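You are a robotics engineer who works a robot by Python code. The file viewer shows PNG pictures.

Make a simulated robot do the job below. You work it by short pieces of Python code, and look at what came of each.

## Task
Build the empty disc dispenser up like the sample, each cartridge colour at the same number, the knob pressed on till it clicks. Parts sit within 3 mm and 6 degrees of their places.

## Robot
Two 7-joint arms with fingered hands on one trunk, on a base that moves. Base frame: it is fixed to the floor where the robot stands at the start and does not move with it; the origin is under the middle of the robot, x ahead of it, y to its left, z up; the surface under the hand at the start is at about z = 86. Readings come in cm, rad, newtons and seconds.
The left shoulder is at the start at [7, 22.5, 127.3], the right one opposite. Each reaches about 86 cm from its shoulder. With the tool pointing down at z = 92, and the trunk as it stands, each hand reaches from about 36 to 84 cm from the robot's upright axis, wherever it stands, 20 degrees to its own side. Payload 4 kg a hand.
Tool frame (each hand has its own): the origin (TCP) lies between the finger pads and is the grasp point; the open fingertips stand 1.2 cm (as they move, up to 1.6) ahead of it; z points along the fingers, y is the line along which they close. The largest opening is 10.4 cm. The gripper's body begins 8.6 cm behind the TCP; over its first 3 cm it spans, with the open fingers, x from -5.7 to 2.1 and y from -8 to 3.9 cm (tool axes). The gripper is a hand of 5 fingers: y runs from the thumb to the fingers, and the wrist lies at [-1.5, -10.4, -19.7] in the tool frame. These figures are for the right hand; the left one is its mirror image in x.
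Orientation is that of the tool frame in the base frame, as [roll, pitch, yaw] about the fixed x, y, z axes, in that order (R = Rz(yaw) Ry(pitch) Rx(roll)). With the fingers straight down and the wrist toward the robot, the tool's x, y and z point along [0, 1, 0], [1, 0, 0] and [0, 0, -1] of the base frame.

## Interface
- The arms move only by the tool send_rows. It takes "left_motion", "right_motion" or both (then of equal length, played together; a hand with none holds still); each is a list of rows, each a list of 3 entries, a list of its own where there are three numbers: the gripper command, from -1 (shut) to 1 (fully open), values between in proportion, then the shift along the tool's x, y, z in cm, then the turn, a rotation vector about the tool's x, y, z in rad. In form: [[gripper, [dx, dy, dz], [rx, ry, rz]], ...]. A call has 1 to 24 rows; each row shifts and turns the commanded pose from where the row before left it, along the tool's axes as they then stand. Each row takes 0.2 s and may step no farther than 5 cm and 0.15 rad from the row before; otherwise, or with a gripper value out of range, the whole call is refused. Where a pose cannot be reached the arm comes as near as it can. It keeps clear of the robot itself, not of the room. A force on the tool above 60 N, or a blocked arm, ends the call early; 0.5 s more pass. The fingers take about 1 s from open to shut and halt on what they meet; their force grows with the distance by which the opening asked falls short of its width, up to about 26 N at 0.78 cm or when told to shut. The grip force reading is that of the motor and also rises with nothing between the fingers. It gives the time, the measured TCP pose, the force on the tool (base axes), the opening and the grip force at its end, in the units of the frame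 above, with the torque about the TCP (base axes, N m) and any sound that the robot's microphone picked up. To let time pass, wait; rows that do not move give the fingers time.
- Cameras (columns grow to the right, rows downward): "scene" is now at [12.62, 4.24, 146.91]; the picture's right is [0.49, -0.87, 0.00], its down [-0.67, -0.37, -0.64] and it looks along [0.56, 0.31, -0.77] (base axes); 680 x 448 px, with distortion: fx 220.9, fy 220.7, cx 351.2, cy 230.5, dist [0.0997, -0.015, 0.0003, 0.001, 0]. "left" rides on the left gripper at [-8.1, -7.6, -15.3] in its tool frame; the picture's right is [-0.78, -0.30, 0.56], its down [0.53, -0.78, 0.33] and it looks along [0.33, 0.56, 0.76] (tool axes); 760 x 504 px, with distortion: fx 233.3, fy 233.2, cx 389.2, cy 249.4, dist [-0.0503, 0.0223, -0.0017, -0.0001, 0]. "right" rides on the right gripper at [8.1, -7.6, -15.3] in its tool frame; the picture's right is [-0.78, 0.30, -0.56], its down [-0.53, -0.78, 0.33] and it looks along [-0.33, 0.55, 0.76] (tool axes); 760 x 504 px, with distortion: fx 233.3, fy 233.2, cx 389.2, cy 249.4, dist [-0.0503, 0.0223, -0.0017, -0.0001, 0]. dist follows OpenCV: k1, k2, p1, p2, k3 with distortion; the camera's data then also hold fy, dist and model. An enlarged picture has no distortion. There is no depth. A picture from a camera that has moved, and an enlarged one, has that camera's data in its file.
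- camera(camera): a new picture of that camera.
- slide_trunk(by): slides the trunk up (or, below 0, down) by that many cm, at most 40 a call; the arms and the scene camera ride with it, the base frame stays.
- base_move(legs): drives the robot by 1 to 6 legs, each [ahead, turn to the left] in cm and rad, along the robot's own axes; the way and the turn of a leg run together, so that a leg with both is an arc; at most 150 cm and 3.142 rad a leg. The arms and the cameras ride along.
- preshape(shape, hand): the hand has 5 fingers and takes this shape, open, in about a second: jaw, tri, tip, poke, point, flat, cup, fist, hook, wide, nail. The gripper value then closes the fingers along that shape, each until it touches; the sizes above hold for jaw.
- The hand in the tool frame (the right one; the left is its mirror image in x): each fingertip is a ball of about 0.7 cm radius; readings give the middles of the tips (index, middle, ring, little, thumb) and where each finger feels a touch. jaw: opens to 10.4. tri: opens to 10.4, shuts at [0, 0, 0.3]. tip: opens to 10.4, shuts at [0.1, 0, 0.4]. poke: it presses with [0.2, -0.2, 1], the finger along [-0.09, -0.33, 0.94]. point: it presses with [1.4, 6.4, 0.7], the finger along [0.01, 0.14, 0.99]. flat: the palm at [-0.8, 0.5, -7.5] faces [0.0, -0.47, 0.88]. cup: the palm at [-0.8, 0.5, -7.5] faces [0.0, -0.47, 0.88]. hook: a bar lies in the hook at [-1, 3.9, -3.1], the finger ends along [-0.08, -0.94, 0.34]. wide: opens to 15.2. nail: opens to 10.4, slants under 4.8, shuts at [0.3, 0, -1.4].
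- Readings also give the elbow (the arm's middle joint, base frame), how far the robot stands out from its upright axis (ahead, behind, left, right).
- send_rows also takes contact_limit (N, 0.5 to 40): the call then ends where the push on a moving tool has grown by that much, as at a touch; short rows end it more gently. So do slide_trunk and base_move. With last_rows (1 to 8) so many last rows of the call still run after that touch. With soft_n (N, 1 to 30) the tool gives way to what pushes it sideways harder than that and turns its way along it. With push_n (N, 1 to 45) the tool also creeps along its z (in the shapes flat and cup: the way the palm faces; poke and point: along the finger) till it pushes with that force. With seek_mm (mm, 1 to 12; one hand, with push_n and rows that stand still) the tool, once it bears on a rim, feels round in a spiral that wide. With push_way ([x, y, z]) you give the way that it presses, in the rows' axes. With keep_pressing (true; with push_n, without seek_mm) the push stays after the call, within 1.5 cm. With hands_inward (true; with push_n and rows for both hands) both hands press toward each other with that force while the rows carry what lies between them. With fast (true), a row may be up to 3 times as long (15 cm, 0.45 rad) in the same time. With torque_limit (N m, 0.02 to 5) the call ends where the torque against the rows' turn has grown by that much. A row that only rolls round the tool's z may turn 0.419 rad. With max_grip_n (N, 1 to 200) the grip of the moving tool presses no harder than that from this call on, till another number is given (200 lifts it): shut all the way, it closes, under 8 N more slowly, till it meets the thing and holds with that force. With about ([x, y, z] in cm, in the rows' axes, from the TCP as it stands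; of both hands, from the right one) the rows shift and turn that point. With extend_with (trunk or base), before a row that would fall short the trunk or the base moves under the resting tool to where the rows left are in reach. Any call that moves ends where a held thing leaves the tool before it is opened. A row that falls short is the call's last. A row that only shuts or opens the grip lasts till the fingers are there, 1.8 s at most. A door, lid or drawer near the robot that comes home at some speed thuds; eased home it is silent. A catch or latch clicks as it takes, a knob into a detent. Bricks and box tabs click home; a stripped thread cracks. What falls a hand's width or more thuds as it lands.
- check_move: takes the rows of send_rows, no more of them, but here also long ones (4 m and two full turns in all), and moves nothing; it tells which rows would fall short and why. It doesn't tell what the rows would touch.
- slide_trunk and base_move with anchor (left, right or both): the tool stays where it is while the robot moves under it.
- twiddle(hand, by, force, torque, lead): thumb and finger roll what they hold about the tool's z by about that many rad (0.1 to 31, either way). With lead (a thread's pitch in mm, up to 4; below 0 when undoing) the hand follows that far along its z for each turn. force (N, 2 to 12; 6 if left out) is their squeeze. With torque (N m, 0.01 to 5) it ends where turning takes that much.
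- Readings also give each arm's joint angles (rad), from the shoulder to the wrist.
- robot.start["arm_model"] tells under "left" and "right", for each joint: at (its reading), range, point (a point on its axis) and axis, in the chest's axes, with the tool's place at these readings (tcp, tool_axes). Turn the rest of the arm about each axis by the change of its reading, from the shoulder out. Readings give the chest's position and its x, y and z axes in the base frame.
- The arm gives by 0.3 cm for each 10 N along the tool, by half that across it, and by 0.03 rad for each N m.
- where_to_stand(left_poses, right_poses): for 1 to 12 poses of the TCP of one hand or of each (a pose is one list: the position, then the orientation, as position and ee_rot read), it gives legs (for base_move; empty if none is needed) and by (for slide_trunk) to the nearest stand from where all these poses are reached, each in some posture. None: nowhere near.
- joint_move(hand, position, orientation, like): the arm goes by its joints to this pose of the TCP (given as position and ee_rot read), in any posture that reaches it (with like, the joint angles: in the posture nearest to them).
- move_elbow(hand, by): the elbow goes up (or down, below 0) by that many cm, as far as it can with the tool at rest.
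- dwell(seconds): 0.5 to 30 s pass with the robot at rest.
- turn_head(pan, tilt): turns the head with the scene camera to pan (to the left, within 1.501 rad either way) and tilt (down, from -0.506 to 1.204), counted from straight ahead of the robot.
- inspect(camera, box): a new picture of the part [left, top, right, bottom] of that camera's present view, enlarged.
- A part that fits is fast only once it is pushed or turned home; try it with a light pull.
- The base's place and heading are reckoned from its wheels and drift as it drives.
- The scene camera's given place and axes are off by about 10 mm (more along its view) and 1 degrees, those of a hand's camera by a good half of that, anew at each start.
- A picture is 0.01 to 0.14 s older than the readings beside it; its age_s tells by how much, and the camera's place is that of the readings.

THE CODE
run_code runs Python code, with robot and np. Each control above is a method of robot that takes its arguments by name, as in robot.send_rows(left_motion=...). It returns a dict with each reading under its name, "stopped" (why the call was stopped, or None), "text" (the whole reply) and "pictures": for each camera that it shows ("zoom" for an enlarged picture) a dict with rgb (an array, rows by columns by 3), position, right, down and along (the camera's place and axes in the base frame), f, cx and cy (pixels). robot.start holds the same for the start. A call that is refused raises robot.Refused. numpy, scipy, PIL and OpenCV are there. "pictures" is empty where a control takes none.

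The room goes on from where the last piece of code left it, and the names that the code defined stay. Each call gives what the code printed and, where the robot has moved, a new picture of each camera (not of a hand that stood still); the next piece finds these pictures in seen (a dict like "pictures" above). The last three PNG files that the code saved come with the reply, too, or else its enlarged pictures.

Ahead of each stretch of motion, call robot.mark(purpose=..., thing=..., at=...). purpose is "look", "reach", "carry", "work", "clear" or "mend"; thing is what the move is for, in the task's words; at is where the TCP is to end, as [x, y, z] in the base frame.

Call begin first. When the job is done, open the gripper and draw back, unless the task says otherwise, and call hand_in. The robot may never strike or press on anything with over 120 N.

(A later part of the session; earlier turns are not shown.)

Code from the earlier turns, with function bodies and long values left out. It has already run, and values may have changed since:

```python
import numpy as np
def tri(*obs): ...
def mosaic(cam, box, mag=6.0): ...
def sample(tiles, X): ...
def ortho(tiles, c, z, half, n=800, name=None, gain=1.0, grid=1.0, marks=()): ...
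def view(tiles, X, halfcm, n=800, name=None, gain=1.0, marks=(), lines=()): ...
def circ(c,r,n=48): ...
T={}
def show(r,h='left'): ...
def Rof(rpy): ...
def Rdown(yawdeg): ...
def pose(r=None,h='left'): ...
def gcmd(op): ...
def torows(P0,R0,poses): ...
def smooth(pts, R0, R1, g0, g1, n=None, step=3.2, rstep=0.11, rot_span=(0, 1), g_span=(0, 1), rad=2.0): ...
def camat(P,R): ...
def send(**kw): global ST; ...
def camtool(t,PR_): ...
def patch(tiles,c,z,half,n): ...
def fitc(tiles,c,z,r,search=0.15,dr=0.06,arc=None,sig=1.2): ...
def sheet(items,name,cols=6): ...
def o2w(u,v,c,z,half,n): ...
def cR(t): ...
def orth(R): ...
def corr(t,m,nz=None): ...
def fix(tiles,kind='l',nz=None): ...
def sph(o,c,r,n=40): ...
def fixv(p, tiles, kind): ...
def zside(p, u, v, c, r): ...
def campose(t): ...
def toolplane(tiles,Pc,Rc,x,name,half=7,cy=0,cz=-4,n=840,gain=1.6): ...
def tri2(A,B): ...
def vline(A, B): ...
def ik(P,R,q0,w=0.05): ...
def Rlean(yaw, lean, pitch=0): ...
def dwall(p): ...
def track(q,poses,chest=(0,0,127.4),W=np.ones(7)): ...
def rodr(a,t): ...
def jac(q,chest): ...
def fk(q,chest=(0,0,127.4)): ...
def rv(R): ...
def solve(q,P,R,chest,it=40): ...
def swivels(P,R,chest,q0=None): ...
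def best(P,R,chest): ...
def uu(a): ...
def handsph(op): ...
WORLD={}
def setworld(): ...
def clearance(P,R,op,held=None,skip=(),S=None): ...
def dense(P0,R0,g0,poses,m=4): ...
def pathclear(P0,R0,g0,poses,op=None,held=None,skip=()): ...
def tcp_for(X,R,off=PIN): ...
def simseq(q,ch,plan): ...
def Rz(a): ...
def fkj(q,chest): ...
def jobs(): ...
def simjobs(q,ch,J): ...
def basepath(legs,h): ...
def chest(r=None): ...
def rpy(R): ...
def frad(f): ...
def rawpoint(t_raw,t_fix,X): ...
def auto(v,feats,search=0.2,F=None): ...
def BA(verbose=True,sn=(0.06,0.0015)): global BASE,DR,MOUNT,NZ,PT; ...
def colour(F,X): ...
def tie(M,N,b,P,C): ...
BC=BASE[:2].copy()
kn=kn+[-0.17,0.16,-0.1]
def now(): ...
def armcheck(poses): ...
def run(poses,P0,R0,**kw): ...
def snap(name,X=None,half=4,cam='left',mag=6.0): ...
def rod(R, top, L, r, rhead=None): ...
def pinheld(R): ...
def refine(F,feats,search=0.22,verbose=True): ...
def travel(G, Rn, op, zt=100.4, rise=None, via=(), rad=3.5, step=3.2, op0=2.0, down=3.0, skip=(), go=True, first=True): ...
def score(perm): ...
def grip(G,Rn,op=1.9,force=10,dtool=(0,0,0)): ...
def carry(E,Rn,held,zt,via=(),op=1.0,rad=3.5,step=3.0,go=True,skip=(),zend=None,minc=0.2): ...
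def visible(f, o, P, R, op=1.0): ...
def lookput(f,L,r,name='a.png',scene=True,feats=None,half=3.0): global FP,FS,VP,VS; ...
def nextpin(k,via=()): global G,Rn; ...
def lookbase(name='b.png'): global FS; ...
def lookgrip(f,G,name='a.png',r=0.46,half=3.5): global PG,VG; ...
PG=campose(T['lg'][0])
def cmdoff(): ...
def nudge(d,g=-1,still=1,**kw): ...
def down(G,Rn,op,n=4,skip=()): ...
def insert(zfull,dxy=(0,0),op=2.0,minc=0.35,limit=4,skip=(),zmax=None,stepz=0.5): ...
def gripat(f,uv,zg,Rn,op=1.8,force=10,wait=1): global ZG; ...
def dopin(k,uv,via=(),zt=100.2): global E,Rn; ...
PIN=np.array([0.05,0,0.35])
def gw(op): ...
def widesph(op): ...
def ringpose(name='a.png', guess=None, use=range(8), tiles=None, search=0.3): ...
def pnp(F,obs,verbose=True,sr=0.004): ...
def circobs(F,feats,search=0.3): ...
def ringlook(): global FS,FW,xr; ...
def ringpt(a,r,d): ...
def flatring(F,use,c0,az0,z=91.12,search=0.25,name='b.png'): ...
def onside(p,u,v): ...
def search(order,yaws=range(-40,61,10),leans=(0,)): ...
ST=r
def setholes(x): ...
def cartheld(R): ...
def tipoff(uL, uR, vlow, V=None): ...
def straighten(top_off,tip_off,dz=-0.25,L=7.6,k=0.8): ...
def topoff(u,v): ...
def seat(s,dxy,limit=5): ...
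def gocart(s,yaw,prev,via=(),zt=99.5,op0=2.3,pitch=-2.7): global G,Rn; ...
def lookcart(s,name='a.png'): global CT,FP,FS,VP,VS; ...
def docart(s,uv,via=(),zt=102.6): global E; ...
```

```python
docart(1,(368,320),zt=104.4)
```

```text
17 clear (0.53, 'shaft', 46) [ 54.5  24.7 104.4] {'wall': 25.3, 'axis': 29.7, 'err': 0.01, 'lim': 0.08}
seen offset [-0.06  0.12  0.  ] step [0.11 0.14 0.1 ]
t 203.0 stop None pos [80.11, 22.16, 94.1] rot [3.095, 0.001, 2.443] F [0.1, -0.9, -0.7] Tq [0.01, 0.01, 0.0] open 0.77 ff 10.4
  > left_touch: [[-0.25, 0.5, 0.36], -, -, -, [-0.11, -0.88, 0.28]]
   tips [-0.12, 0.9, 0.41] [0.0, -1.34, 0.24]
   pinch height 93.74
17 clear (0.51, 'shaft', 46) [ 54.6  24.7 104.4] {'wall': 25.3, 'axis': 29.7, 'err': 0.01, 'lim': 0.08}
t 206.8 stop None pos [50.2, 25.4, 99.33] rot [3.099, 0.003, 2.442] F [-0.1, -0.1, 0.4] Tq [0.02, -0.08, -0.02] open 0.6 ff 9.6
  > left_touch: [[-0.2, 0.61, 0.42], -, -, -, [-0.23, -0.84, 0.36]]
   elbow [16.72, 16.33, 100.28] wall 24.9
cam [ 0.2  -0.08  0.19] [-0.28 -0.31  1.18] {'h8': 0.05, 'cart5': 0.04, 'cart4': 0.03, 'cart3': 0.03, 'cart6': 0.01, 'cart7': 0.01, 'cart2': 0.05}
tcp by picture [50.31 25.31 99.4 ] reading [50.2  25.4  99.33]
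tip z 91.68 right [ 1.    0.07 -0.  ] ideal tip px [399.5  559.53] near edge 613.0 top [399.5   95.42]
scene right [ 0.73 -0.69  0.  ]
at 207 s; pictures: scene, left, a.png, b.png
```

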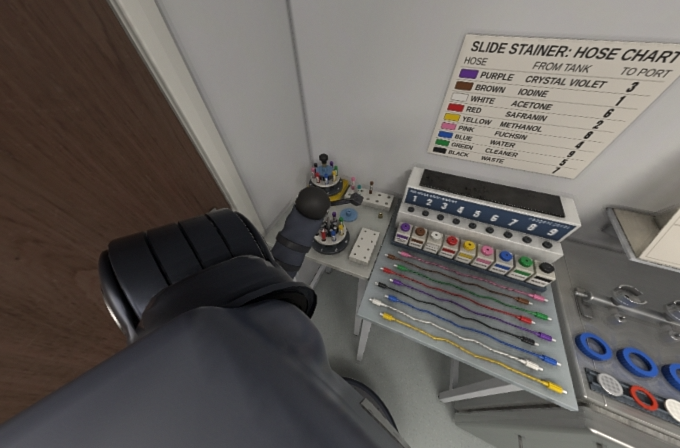

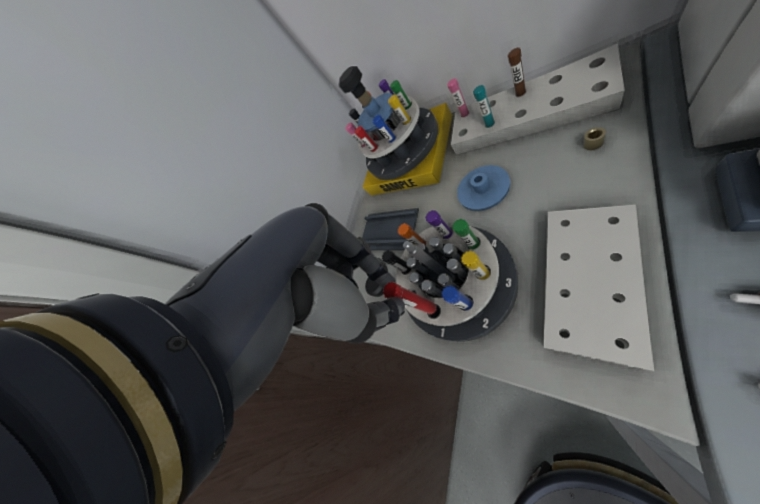

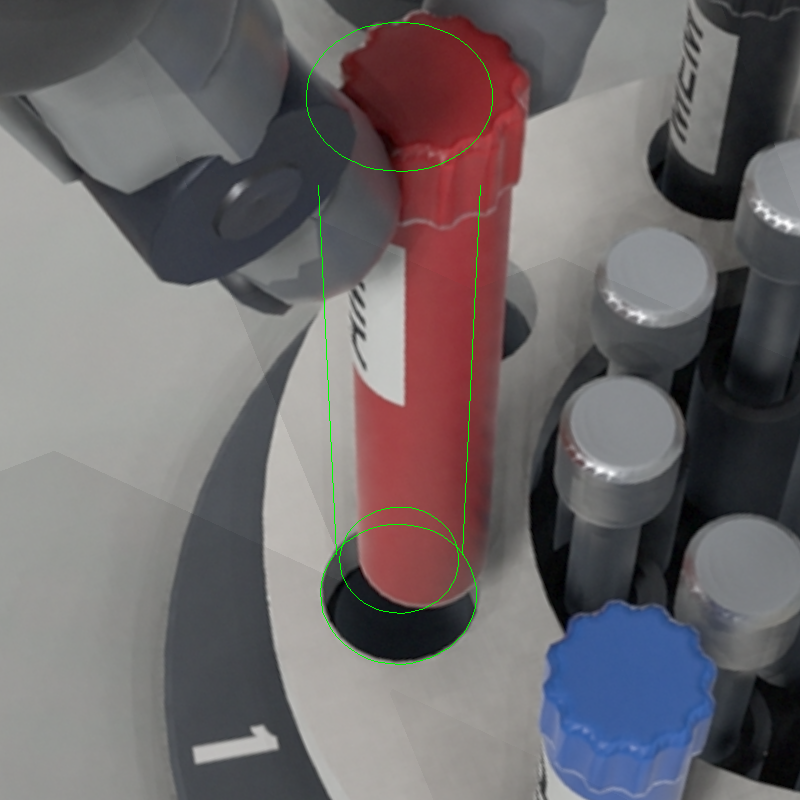

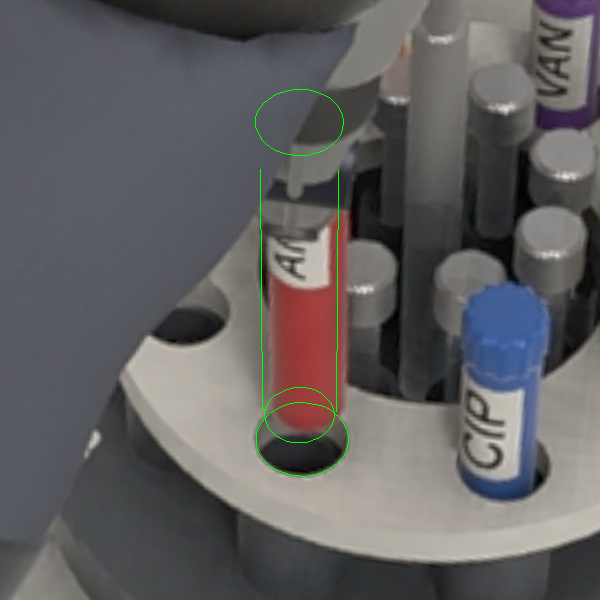

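```python
r=seat(1,(-0.19,-0.08),limit=4)
```

```text
down to 95.41 (1.05, 'pin1', 0)
t 209.0 stop None pos [50.18, 25.22, 95.55] rot [3.099, 0.003, 2.442] F [-1.0, 0.2, 0.1] Tq [0.01, -0.01, -0.03] open 0.6 ff 10.0
  > left_touch: [[-0.19, 0.65, 0.4], -, -, -, [-0.16, -0.8, 0.35]]
   elbow [13.9, 17.28, 100.95] wall 23.2
at 209 s; pictures: scene, left
```

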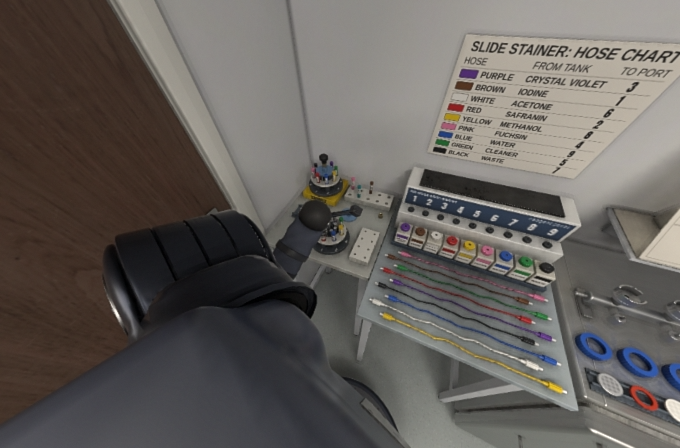

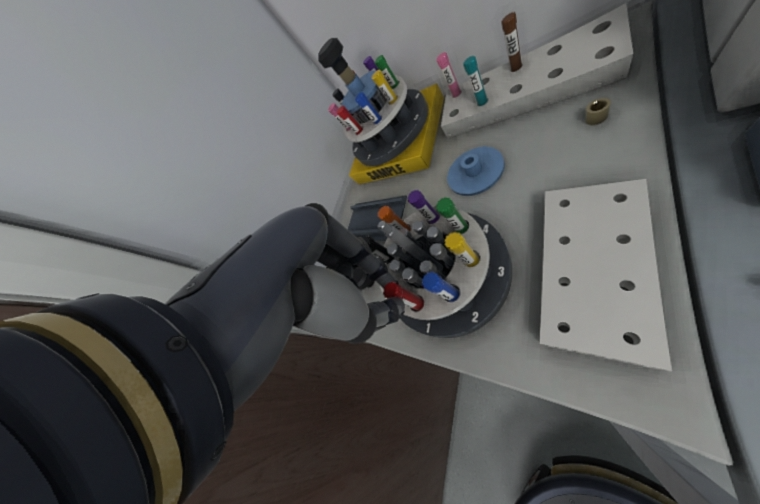

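```python
WORLD['cart1']=(*PT['o1'][:2],0.72,86,95.27)
Wp=WORLD.pop('pink')
for yw in (-20,-10,0,10,20,30,40):
    R_=Rlean(yw,0,-2.7); print(yw,clearance(tcp_for(np.r_[PT['o8'][:2],95.0],R_),R_,2.3),clearance(tcp_for(np.r_[PT['pink'][:2],93.6],R_),R_,2.5))
WORLD.pop('cart1'); WORLD['pink']=Wp
R_=Rlean(0,0,-2.7); G_=tcp_for(np.r_[PT['pink'][:2],93.6],R_)
for via in ([],[(66,27,100.5)],[(70,29,101)]):
    travel(G_,R_,2.5,zt=100.5,via=via,op0=2.3,down=4.2,step=3.6,rad=3.0,go=False)
```

```text
-20 (-0.35, 'stub', 4) (2.17, 'scart', 12)
-10 (0.17, 'stub', 4) (2.67, 'scart', 12)
0 (0.8, 'stub', 4) (2.25, 'scart', 25)
10 (0.47, 'cart7', 1) (1.88, 'scart', 25)
20 (0.19, 'cart7', 1) (1.67, 'scart', 25)
30 (0.03, 'cart7', 1) (1.4, 'scart', 26)
40 (-0.01, 'cart7', 1) (1.08, 'scart', 26)
16 clear (0.46, 'pink', 8) [80.6 34.8 94.3] {'wall': 19.2, 'axis': 30.6, 'err': 0.0, 'lim': 0.17}
16 clear (0.46, 'pink', 8) [80.6 34.8 94.3] {'wall': 20.3, 'axis': 30.6, 'err': 0.01, 'lim': 0.17}
16 clear (0.46, 'pink', 8) [80.6 34.8 94.3] {'wall': 20.3, 'axis': 30.6, 'err': 0.0, 'lim': 0.17}
at 209 s; pictures: none, as the robot has not moved
```

```python
gocart(8,0,1,zt=101.2)
```

```text
16 clear (0.46, 'pink', 8) [80.6 34.8 94.3] {'wall': 19.3, 'axis': 30.6, 'err': 0.0, 'lim': 0.17}
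t 213.5 stop None pos [80.71, 34.82, 93.9] rot [3.098, -0.002, 1.563] F [-0.5, -0.7, -0.7] Tq [0.0, 0.03, 0.0] open 2.14 ff 0.0
   elbow [40.61, 24.23, 113.49] wall 23.3
at [80.6  34.64 93.87] [80.71 34.82 93.9 ] want [80.61 34.79 93.95] diff(tool) [ 0.15  0.01 -0.08] rot [-2.91 -2.42 -6.55]
expected at px [350.08 315.65]
at 213 s; pictures: scene, left, a.png, b.png
```

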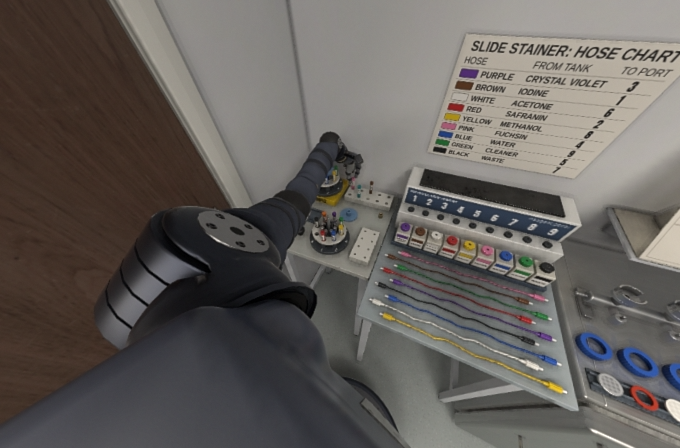

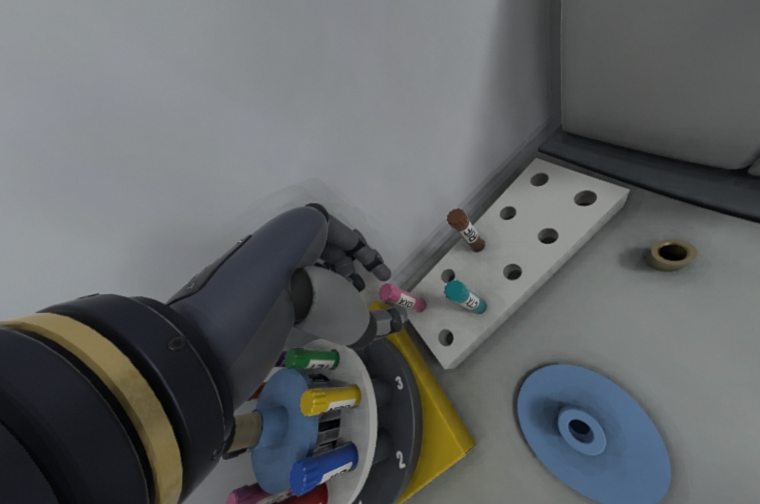

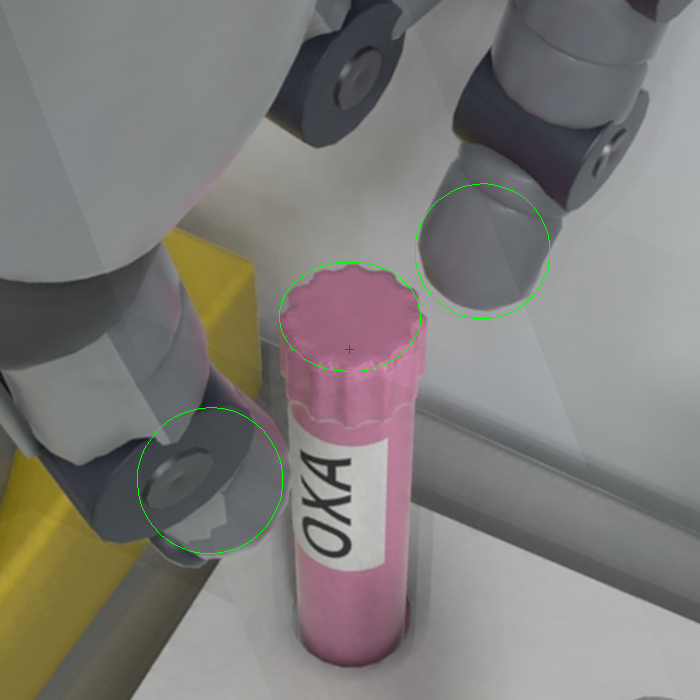

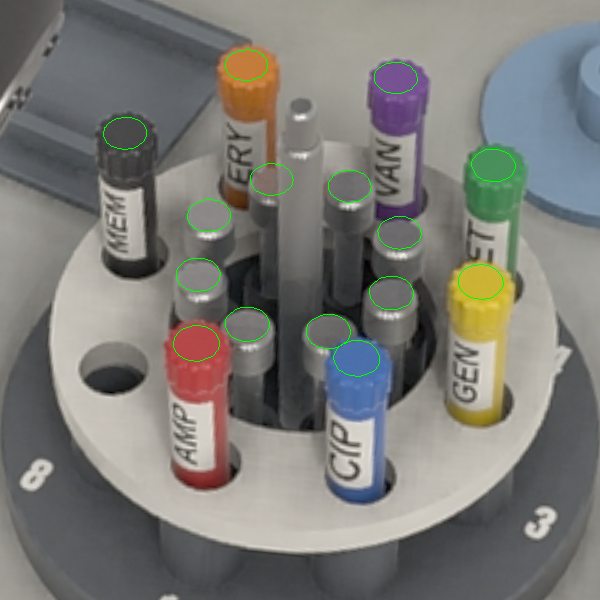

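```python
Fpl=snap('plate1',np.r_[PT['hub'][:2],87],5.5); Fbr=snap('brass1',np.r_[PT['brass'][:2],87],3)
print(Fpl[0]['position'])
V1=view(Fpl,np.r_[PT['hub'][:2],87],4.5,name='a.png',gain=1.4,n=800,lines=[circ(PT['hub'],1.1),circ(PT['hub'],0.54),circ(np.r_[PT['hub'][:2],86.4],3.55)])
V2=view(Fbr,np.r_[PT['brass'][:2],86.8],2.2,name='b.png',gain=1.4,n=600,lines=[circ(PT['brass'],0.86),circ(np.r_[PT['brass'][:2],85.9],0.86)])
Fsa=snap('samp3',np.r_[74.37,44.48,98],7)
V3=view(Fsa,np.r_[74.37,44.48,98],6,name='c.png',gain=1.4,n=800)
```

```text
[ 72.02  26.37 108.85]
at 213 s; pictures: a.png, b.png, c.png
```

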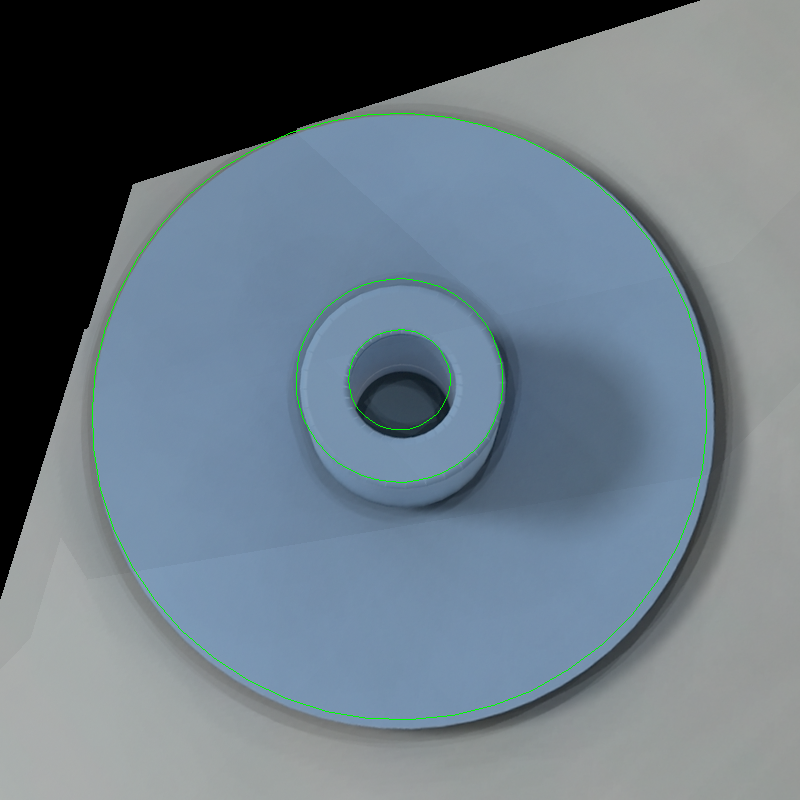

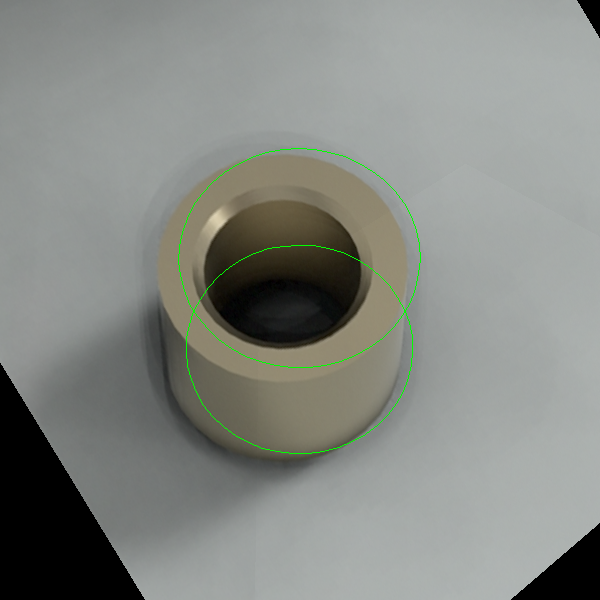

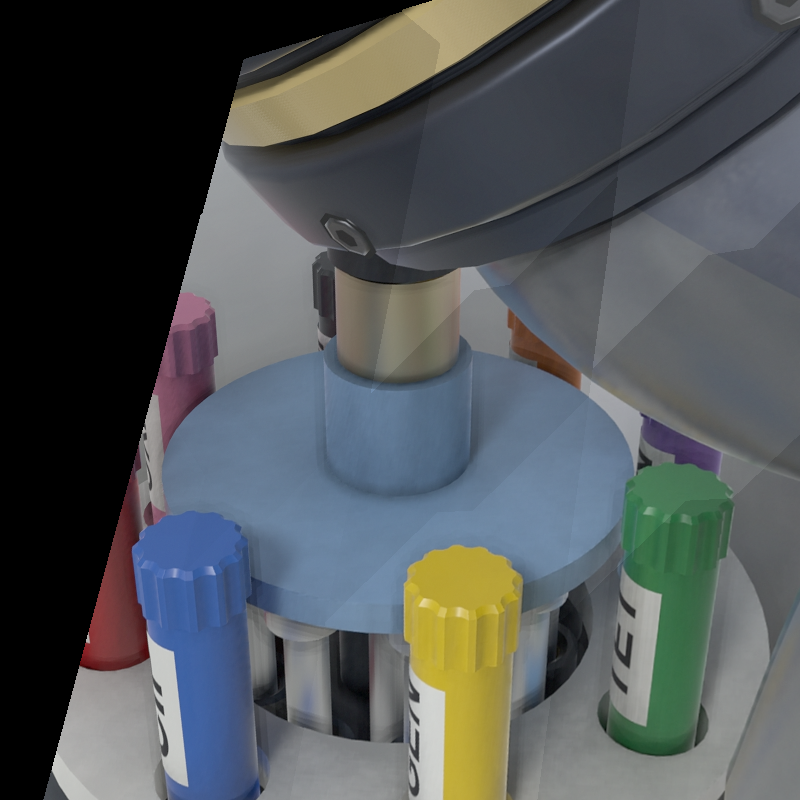

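```python
docart(8,(350,317),zt=104.4)
```

```text
17 clear (0.55, 'ring', 46) [50.7 28.7 99.2] {'wall': 14.8, 'axis': 36.5, 'err': 0.01, 'lim': 0.29}
seen offset [-0.04  0.03  0.  ] step [ 0.19 -0.03 -0.04]
t 215.1 stop None pos [80.66, 35.02, 93.85] rot [3.093, 0.004, 1.574] F [-0.7, 0.0, -0.3] Tq [0.0, -0.03, 0.0] open 0.74 ff 9.8
  > left_touch: [[-0.17, 0.75, 0.37], -, -, -, [-0.12, -0.61, 0.29]]
   tips [-0.19, 1.14, 0.41] [0.1, -1.07, 0.27]
   pinch height 93.52
17 clear (0.47, 'ring', 46) [50.7 28.7 99.2] {'wall': 14.8, 'axis': 36.5, 'err': 0.0, 'lim': 0.29}
t 219.0 stop None pos [50.52, 28.88, 99.22] rot [3.099, -0.005, 1.565] F [-0.1, 0.6, -0.6] Tq [0.0, 0.02, 0.03] open 0.62 ff 4.2
  > left_touch: [[-0.24, 0.73, 0.39], -, -, -, [-0.27, -0.58, 0.37]]
   elbow [12.87, 23.38, 103.57] wall 17.1
cam [0.03 0.15 0.07] [ 0.19 -0.05  0.56] {'cart5': 0.02, 'cart4': 0.05, 'cart3': 0.04, 'cart2': 0.04, 'cart1': 0.02}
tcp by picture [50.56 28.89 99.25] reading [50.52 28.88 99.22]
tip z 91.77 right [ 0.67 -0.74  0.  ] ideal tip px [399.5  563.04] near edge 617.0 top [399.5   88.94]
scene right [ 0.76 -0.65  0.  ]
at 219 s; pictures: scene, left, a.png, b.png
```

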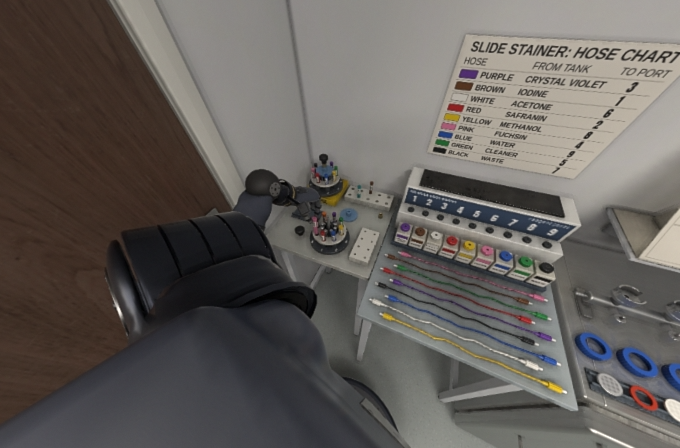

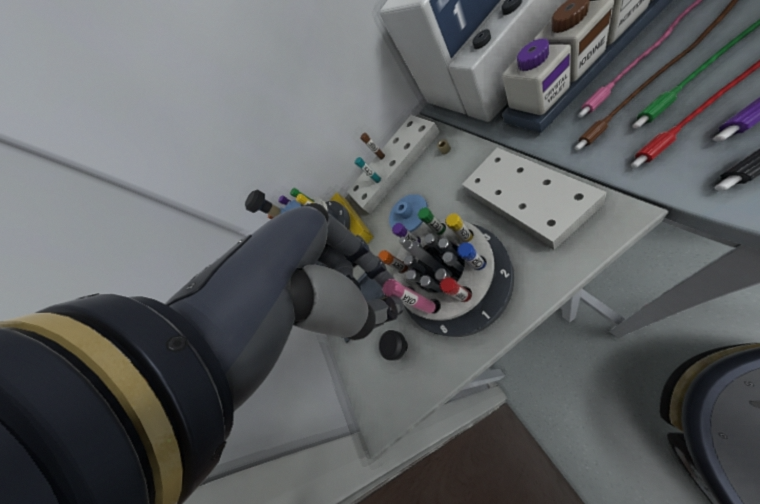

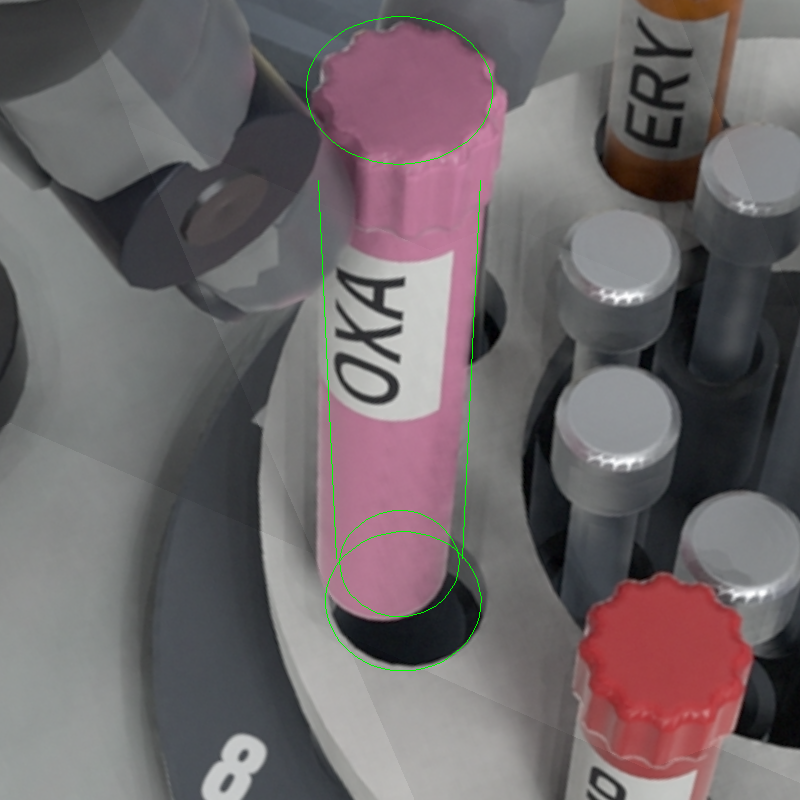

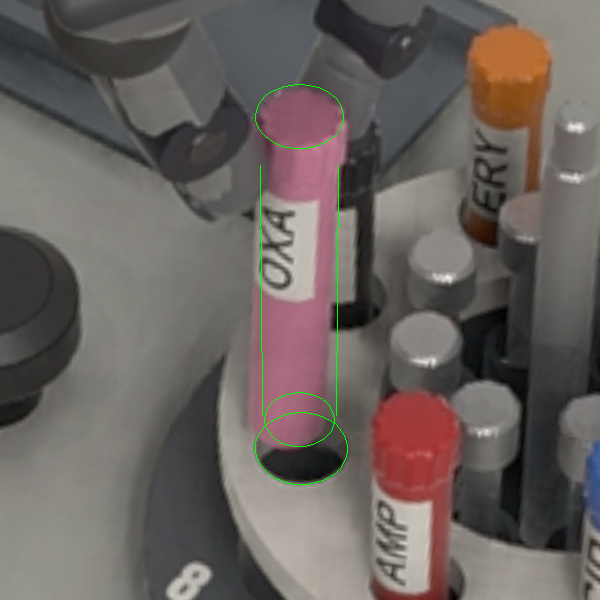

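```python
Fk1=snap('knob1',np.r_[kn[:2],88],3.5); Fks=snap('knobs',np.r_[kn[:2],88],3.5,'scene')
r=seat(8,(0.13,-0.07),limit=4)
Vk=view(Fk1,np.r_[kn[:2],88],3,name='a.png',gain=1.8,n=600,lines=[circ(np.r_[kn[:2],88.5],1.85),circ(np.r_[kn[:2],85.9],1.05)])
Vks=view(Fks,np.r_[kn[:2],88],3,name='b.png',gain=1.8,n=600,lines=[circ(np.r_[kn[:2],88.5],1.85),circ(np.r_[kn[:2],85.9],1.05)])
```

```text
down to 95.19 (0.63, 'pin8', 0)
t 221.3 stop None pos [50.71, 28.91, 95.12] rot [3.099, -0.003, 1.565] F [0.4, -0.3, -0.8] Tq [-0.02, -0.02, 0.01] open 0.62 ff 4.5
  > left_touch: [[-0.2, 0.73, 0.46], -, -, -, [-0.23, -0.57, 0.39]]
   elbow [11.96, 21.65, 103.06] wall 18.5
at 221 s; pictures: scene, left, a.png, b.png
```

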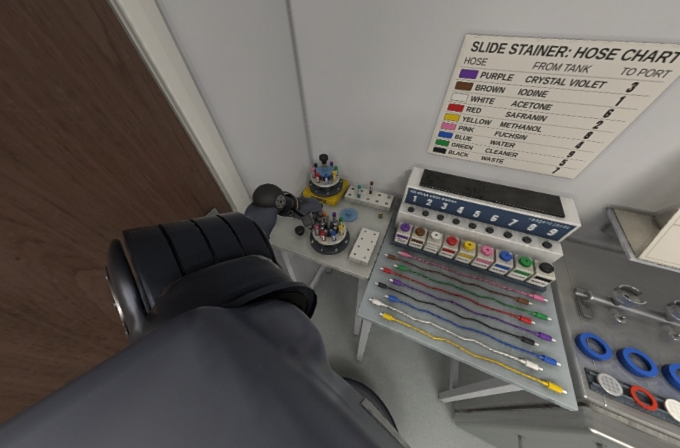

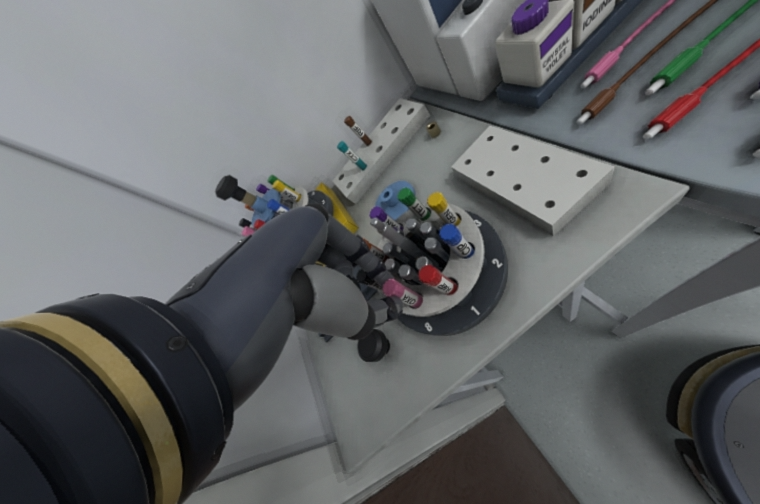

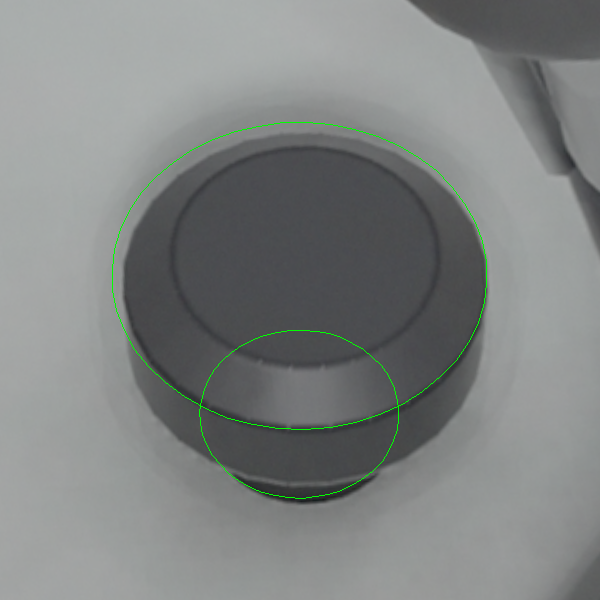

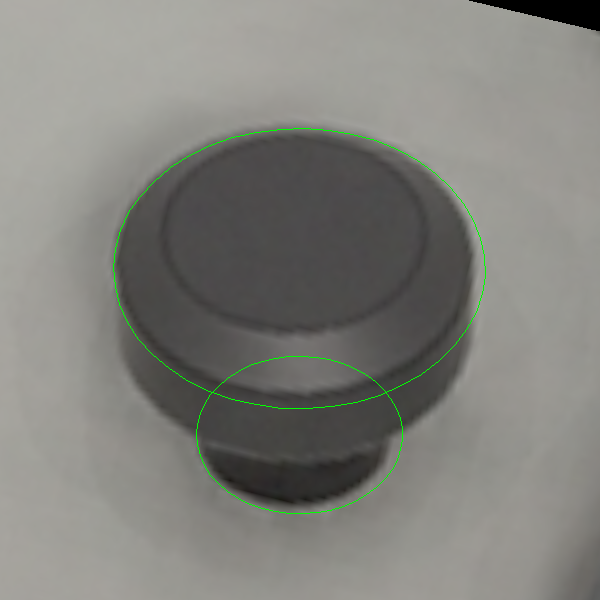

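```python
print(WORLD['stub'],WORLD['shaft'])
print(np.round(handsph(2.2),2))
WORLD['cart8']=(*PT['o8'][:2],0.72,86,95.27)
for yaw in (0,20,40):
  for lean in (-25,-20,-15,-10,0,10,20):
    R_=Rlean(yaw,lean,-2.7); E_=tcp_for(np.r_[BC,95.4],R_); G_=tcp_for(np.r_[PT['hub'][:2],87.7],R_)
    print(yaw,lean,clearance(E_,R_,2.2,skip=()),clearance(E_,R_,3.2,skip=('shaft','stub')),clearance(G_,R_,3.4,skip=('hub',)))
WORLD.pop('cart8')
```

```text
(np.float64(54.742173745667536), np.float64(26.34970046808931), 0.32, 86, 98.5) (np.float64(54.742173745667536), np.float64(26.34970046808931), 0.45, 86, 97.7)
[[ -0.1    1.78   0.35   0.72]
 [ -0.1    2.23  -0.3    0.75]
 [ -0.1    2.68  -1.     0.9 ]
 [ -0.2    3.28  -2.     0.85]
 [ -0.3    3.88  -2.9    1.  ]
 [ -0.4    3.68  -4.3    0.95]
 [ -0.5    3.7   -5.7    1.05]
 [ -0.6    3.7   -7.2    1.4 ]
 [ -0.1   -1.78   0.25   0.75]
 [ -0.1   -2.28  -0.7    0.8 ]
 [ -0.1   -2.78  -1.7    1.05]
 [ -0.1   -3.08  -3.2    1.  ]
 [  0.    -3.3   -4.8    1.5 ]
 [  0.    -2.6   -6.6    2.2 ]
 [  0.97  -0.4   -4.6    0.75]
 [  1.     0.45  -3.3    0.85]
 [  1.05   1.5   -3.3    0.85]
 [  1.1    2.6   -3.3    0.95]
 [  1.2    3.2   -5.5    1.  ]
 [  2.5   -0.7   -5.5    0.75]
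 [  2.6    0.1   -4.2    0.85]
 [  2.7    1.1   -4.     0.85]
 [  2.8    2.2   -3.9    0.95]
 [  3.     3.    -6.     1.  ]
 [  3.6   -0.9   -6.2    0.7 ]
 [  3.9   -0.1   -5.1    0.8 ]
 [  4.3    1.7   -5.     0.9 ]
 [  4.6    2.3   -7.     1.1 ]
 [ -0.3    1.    -9.5    2.  ]
 [  1.8    1.    -9.5    2.  ]
 [  3.8    0.5   -9.5    2.  ]
 [  0.    -3.   -11.     2.4 ]
 [  3.2   -3.   -11.5    2.4 ]
 [  1.5   -6.   -14.     3.6 ]
 [  1.5  -10.4  -19.7    4.8 ]
 [ -8.1   -7.8  -15.8    3.  ]]
0 -25 (-0.1, 'stub', 15) (0.65, 'cart1', 9) (0.44, 'plate', 8)
0 -20 (-0.13, 'stub', 15) (0.69, 'cart1', 9) (0.44, 'plate', 8)
0 -15 (-0.12, 'stub', 15) (0.74, 'cart1', 9) (0.44, 'plate', 8)
0 -10 (-0.12, 'stub', 15) (0.78, 'cart1', 9) (0.44, 'plate', 8)
0 0 (0.14, 'stub', 15) (0.86, 'cart1', 9) (0.44, 'plate', 8)
0 10 (0.58, 'shaft', 8) (0.84, 'cart5', 1) (0.44, 'plate', 8)
0 20 (0.58, 'shaft', 8) (0.77, 'cart5', 1) (0.44, 'plate', 8)
20 -25 (-0.1, 'stub', 15) (0.68, 'cart5', 1) (0.44, 'plate', 8)
20 -20 (-0.13, 'stub', 15) (0.7, 'cart5', 1) (0.44, 'plate', 8)
20 -15 (-0.12, 'stub', 15) (0.72, 'cart5', 1) (0.44, 'plate', 8)
20 -10 (-0.12, 'stub', 15) (0.73, 'cart1', 9) (0.44, 'plate', 8)
20 0 (0.14, 'stub', 15) (0.71, 'cart1', 9) (0.44, 'plate', 8)
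20 10 (0.58, 'shaft', 8) (0.68, 'cart1', 9) (0.44, 'plate', 8)
20 20 (0.58, 'shaft', 8) (0.64, 'cart1', 9) (0.44, 'plate', 8)
40 -25 (-0.1, 'stub', 15) (0.73, 'cart2', 9) (0.44, 'plate', 8)
40 -20 (-0.13, 'stub', 15) (0.78, 'cart2', 9) (0.44, 'plate', 8)
40 -15 (-0.12, 'stub', 15) (0.83, 'cart2', 9) (0.44, 'plate', 8)
40 -10 (-0.12, 'stub', 15) (0.89, 'cart2', 9) (0.44, 'plate', 8)
40 0 (0.14, 'stub', 15) (0.98, 'cart2', 9) (0.44, 'plate', 8)
40 10 (0.58, 'shaft', 8) (0.95, 'cart6', 1) (0.44, 'plate', 8)
40 20 (0.58, 'shaft', 8) (0.86, 'cart6', 1) (0.44, 'plate', 8)
at 221 s; pictures: none, as the robot has not moved
```

```python
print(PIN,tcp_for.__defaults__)
def forearm(poses,r=5.3):
    ch=chest(); o=track(ST['left_joint angles'],poses,ch); best=(99,)
    for (x,e),(P,R,g) in zip(o,poses):
        el=np.array(fk(x,ch)[2][3]); wr=P+R@np.array([1.5,-10.4,-19.7])
        S=np.array([np.r_[R.T@(el+(wr-el)*t-P),r] for t in np.linspace(0,1,12)])
        c=clearance(P,R,0,S=S)
        if c[0]<best[0]: best=c+(P.round(1),el.round(1))
    return best
c_,r_,_=fitc(Fpl,PT['hub'],88.24,1.08,search=0.2,dr=0.05); print('hub',c_,r_)
c2,r2,_=fitc(Fpl,PT['hub'],88.24,0.56,search=0.2,dr=0.05); print('bore',c2,r2)
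c3,r3,_=fitc(Fpl,PT['hub'],86.4,3.57,search=0.2,dr=0.06); print('plate',c3,r3)
c4,r4,_=fitc(Fbr,PT['brass'],87.55,0.87,search=0.25,dr=0.04); print('brass',c4,r4)
c5,r5,_=fitc(Fbr,c4,87.55,0.57,search=0.1,dr=0.04); print('brass bore',c5,r5)
OFF=np.array([0.0,0,0.33])
for yaw in (5,15,25):
    R_=Rlean(yaw,12,-2.3); G_=tcp_for(np.r_[c_[:2],87.7],R_,OFF)
    ps=travel(G_,R_,3.4,zt=101.2,op0=2.3,down=5,step=3.2,rad=3.0,go=False); print(yaw,forearm(ps))
    E_=tcp_for(np.r_[BC,95.4],R_,OFF); print('  at shaft',clearance(E_,R_,2.2,skip=('shaft',)),armcheck(ps+smooth([G_,G_+[0,0,14],E_+[0,0,7],E_],R_,R_,-1,-1)))
```

```text
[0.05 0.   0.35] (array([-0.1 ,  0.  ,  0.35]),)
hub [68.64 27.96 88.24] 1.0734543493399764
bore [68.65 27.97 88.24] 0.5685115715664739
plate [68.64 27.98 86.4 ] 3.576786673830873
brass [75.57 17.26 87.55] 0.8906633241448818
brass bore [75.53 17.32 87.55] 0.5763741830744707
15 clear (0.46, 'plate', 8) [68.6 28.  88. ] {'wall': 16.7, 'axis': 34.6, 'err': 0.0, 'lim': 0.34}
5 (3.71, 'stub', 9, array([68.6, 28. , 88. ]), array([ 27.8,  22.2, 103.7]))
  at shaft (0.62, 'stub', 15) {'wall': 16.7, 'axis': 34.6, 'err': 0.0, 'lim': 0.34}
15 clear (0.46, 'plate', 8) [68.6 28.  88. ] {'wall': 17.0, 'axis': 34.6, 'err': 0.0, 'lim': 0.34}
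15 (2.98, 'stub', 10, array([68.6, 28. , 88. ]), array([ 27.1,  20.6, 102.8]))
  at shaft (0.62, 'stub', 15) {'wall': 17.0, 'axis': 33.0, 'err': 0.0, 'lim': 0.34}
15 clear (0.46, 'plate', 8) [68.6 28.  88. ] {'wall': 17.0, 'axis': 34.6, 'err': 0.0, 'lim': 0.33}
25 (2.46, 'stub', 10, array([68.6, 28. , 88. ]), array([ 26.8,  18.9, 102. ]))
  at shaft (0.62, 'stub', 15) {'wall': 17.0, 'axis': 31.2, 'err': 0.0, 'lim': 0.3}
at 221 s; pictures: none, as the robot has not moved
```

```python
PT['hub']=np.array([68.62,27.97,88.24]); PT['brass']=np.array([75.52,17.24,87.55])
Rn=Rlean(10,12,-2.3); G=tcp_for(np.r_[PT['hub'][:2],87.75],Rn,OFF)
robot.mark(purpose='reach',thing='blue plate',at=G.tolist())
travel(G,Rn,3.5,zt=101.2,op0=2.3,down=5,step=3.2,rad=3.0)
WORLD['cart8']=(*PT['o8'][:2],0.72,86,95.27)
lookgrip('hub',G,r=1.075,half=4); lookbase()
```

```text
15 clear (0.5, 'plate', 8) [68.6 28.  88.1] {'wall': 16.9, 'axis': 34.6, 'err': 0.0, 'lim': 0.34}
t 225.8 stop None pos [68.54, 27.91, 88.24] rot [3.103, 0.206, 1.746] F [0.0, -0.3, 0.6] Tq [0.0, 0.04, 0.0] open 2.99 ff 0.1
   elbow [27.15, 21.54, 103.25] wall 22.5
at [68.48 27.82 88.02] [68.54 27.91 88.24] want [68.6  28.04 88.07] diff(tool) [ 0.17  0.15 -0.09] rot [-2.59 -3.2   3.06]
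expected at px [345.22 308.21]
at 226 s; pictures: scene, left, a.png, b.png
```

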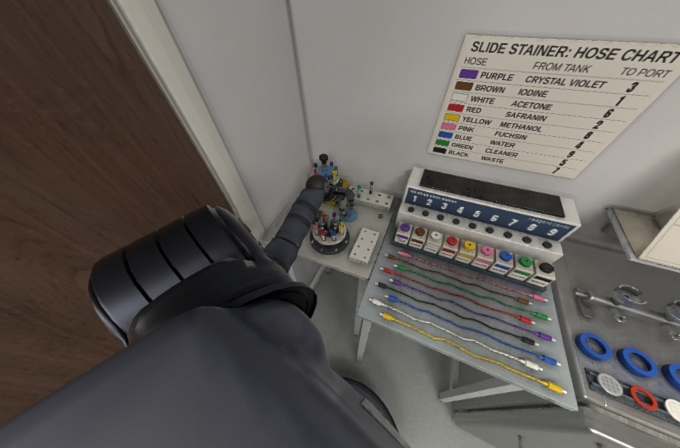

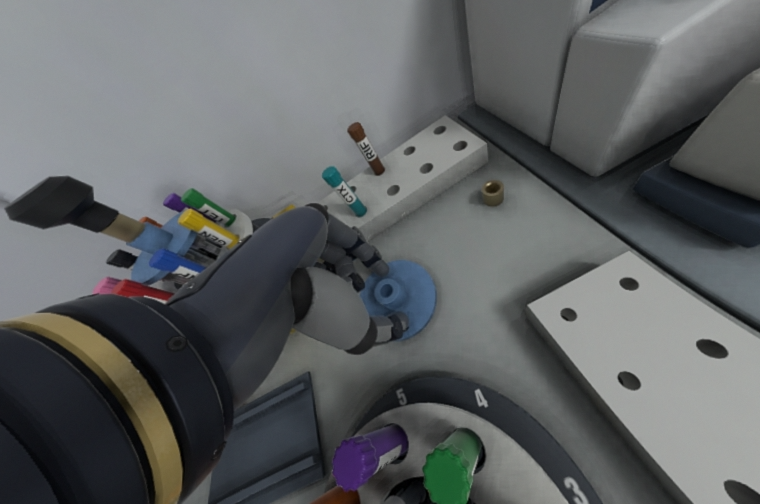

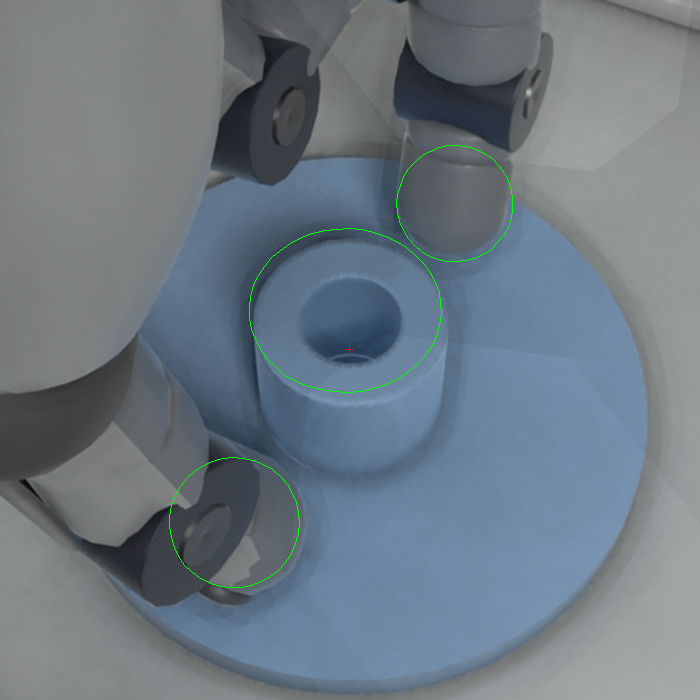

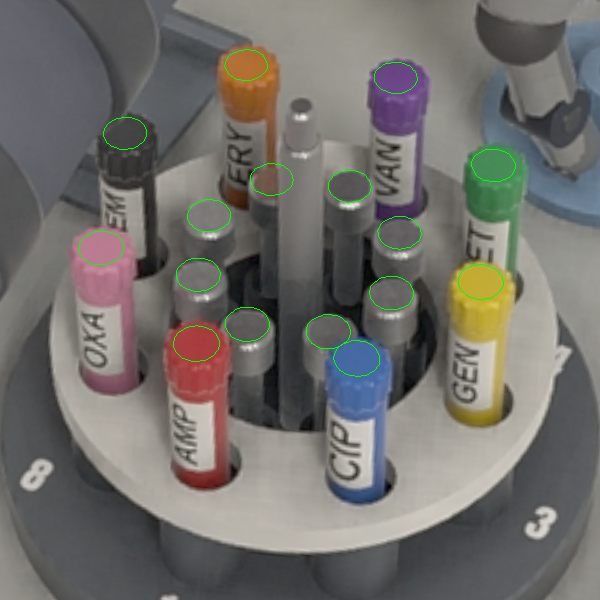

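```python
Fh=fix(T['lg'],'l'); P,R=PG
for z in (88.24,88.1,88.0):
    c_,r_,_=fitc(Fh,PT['hub'],z,1.075,search=0.3,dr=0.05); c2,r2,_=fitc(Fh,c_,z,0.57,search=0.1,dr=0.04); c3,r3,_=fitc(Fh,c_,z-1.84,3.577,search=0.2,dr=0.08,arc=(150,360))
    print(z,c_,r_,c2,r2,c3,r3,'tool',R.T@(c_-[0,0,0.49]-P))
print(ST['left_fingertips'])
Fs4=snap('samp4',np.r_[74.37,44.48,100],5.5)
V4=view(Fs4,np.r_[74.37,44.48,100],4.5,name='a.png',gain=1.6,n=800,lines=[circ((74.37,44.48,z+2.87),r) for z,r in ((100.65,1.3),(97.6,1.05),(95.95,1.07),(94.1,3.57))])
```

```text
88.24 [68.52 27.83 88.24] 1.0713019472402587 [68.55 27.82 88.24] 0.5616915727604468 [68.55 27.85 86.4 ] 3.584912382971601 tool [0.05 0.03 0.26]
88.1 [68.59 27.88 88.1 ] 1.0805268025486683 [68.61 27.88 88.1 ] 0.5669306665659656 [68.61 27.91 86.26] 3.617307571780497 tool [0.12 0.1  0.39]
88.0 [68.63 27.92 88.  ] 1.0873093442494746 [68.66 27.92 88.  ] 0.5701318404281689 [68.66 27.99 86.16] 3.667 tool [0.18 0.15 0.49]
[[0.02, 2.42, 0.5], [0.88, -0.34, -4.71], [2.44, -0.71, -5.5], [3.68, -0.86, -6.22], [0.03, -2.48, 0.29]]
at 226 s; pictures: a.png
```

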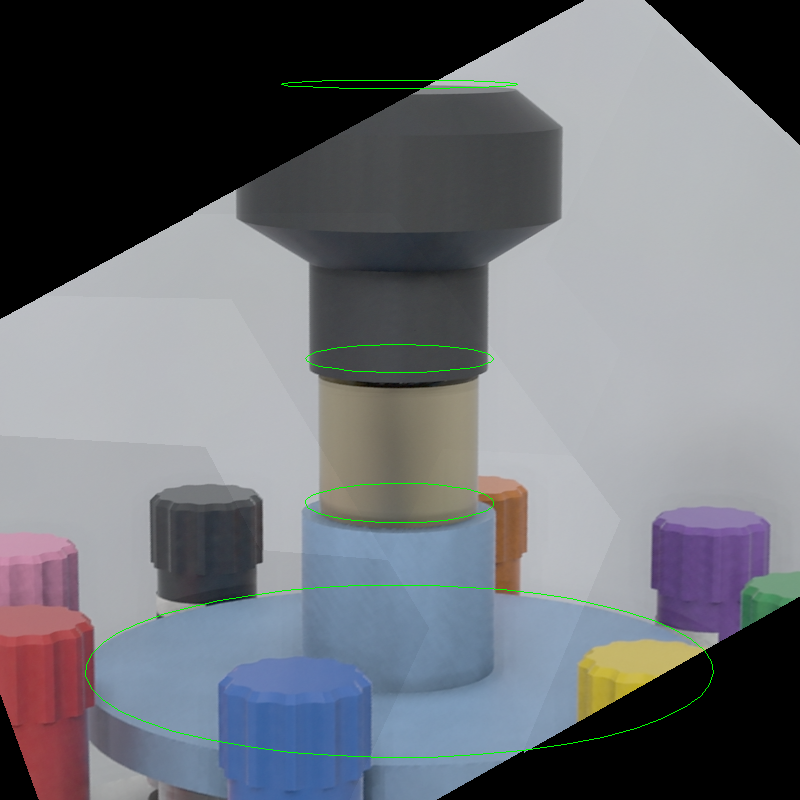

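```python
r=send(left_motion=[[-1,[0,0,0],[0,0,0]]]*2,max_grip_n=12); print(r['left_fingertips'][0],r['left_fingertips'][4])
lookgrip('hub',G,r=1.075,half=4)
```

```text
t 227.3 stop None pos [68.58, 27.88, 88.26] rot [3.103, 0.206, 1.748] F [0.1, -0.7, 0.8] Tq [-0.02, 0.03, 0.01] open 1.72 ff 12.6
  > left_touch: [[-0.17, 0.92, 0.4], -, -, -, [0.1, -1.12, 0.29]]
[-0.12, 1.3, 0.36] [-0.03, -1.73, 0.34]
at [68.51 27.79 88.05] [68.58 27.88 88.26] want [68.6  28.04 88.07] diff(tool) [ 0.21  0.12 -0.06] rot [-2.35 -3.06  3.3 ]
expected at px [341.36 309.99]
at 227 s; pictures: scene, left, a.png
```

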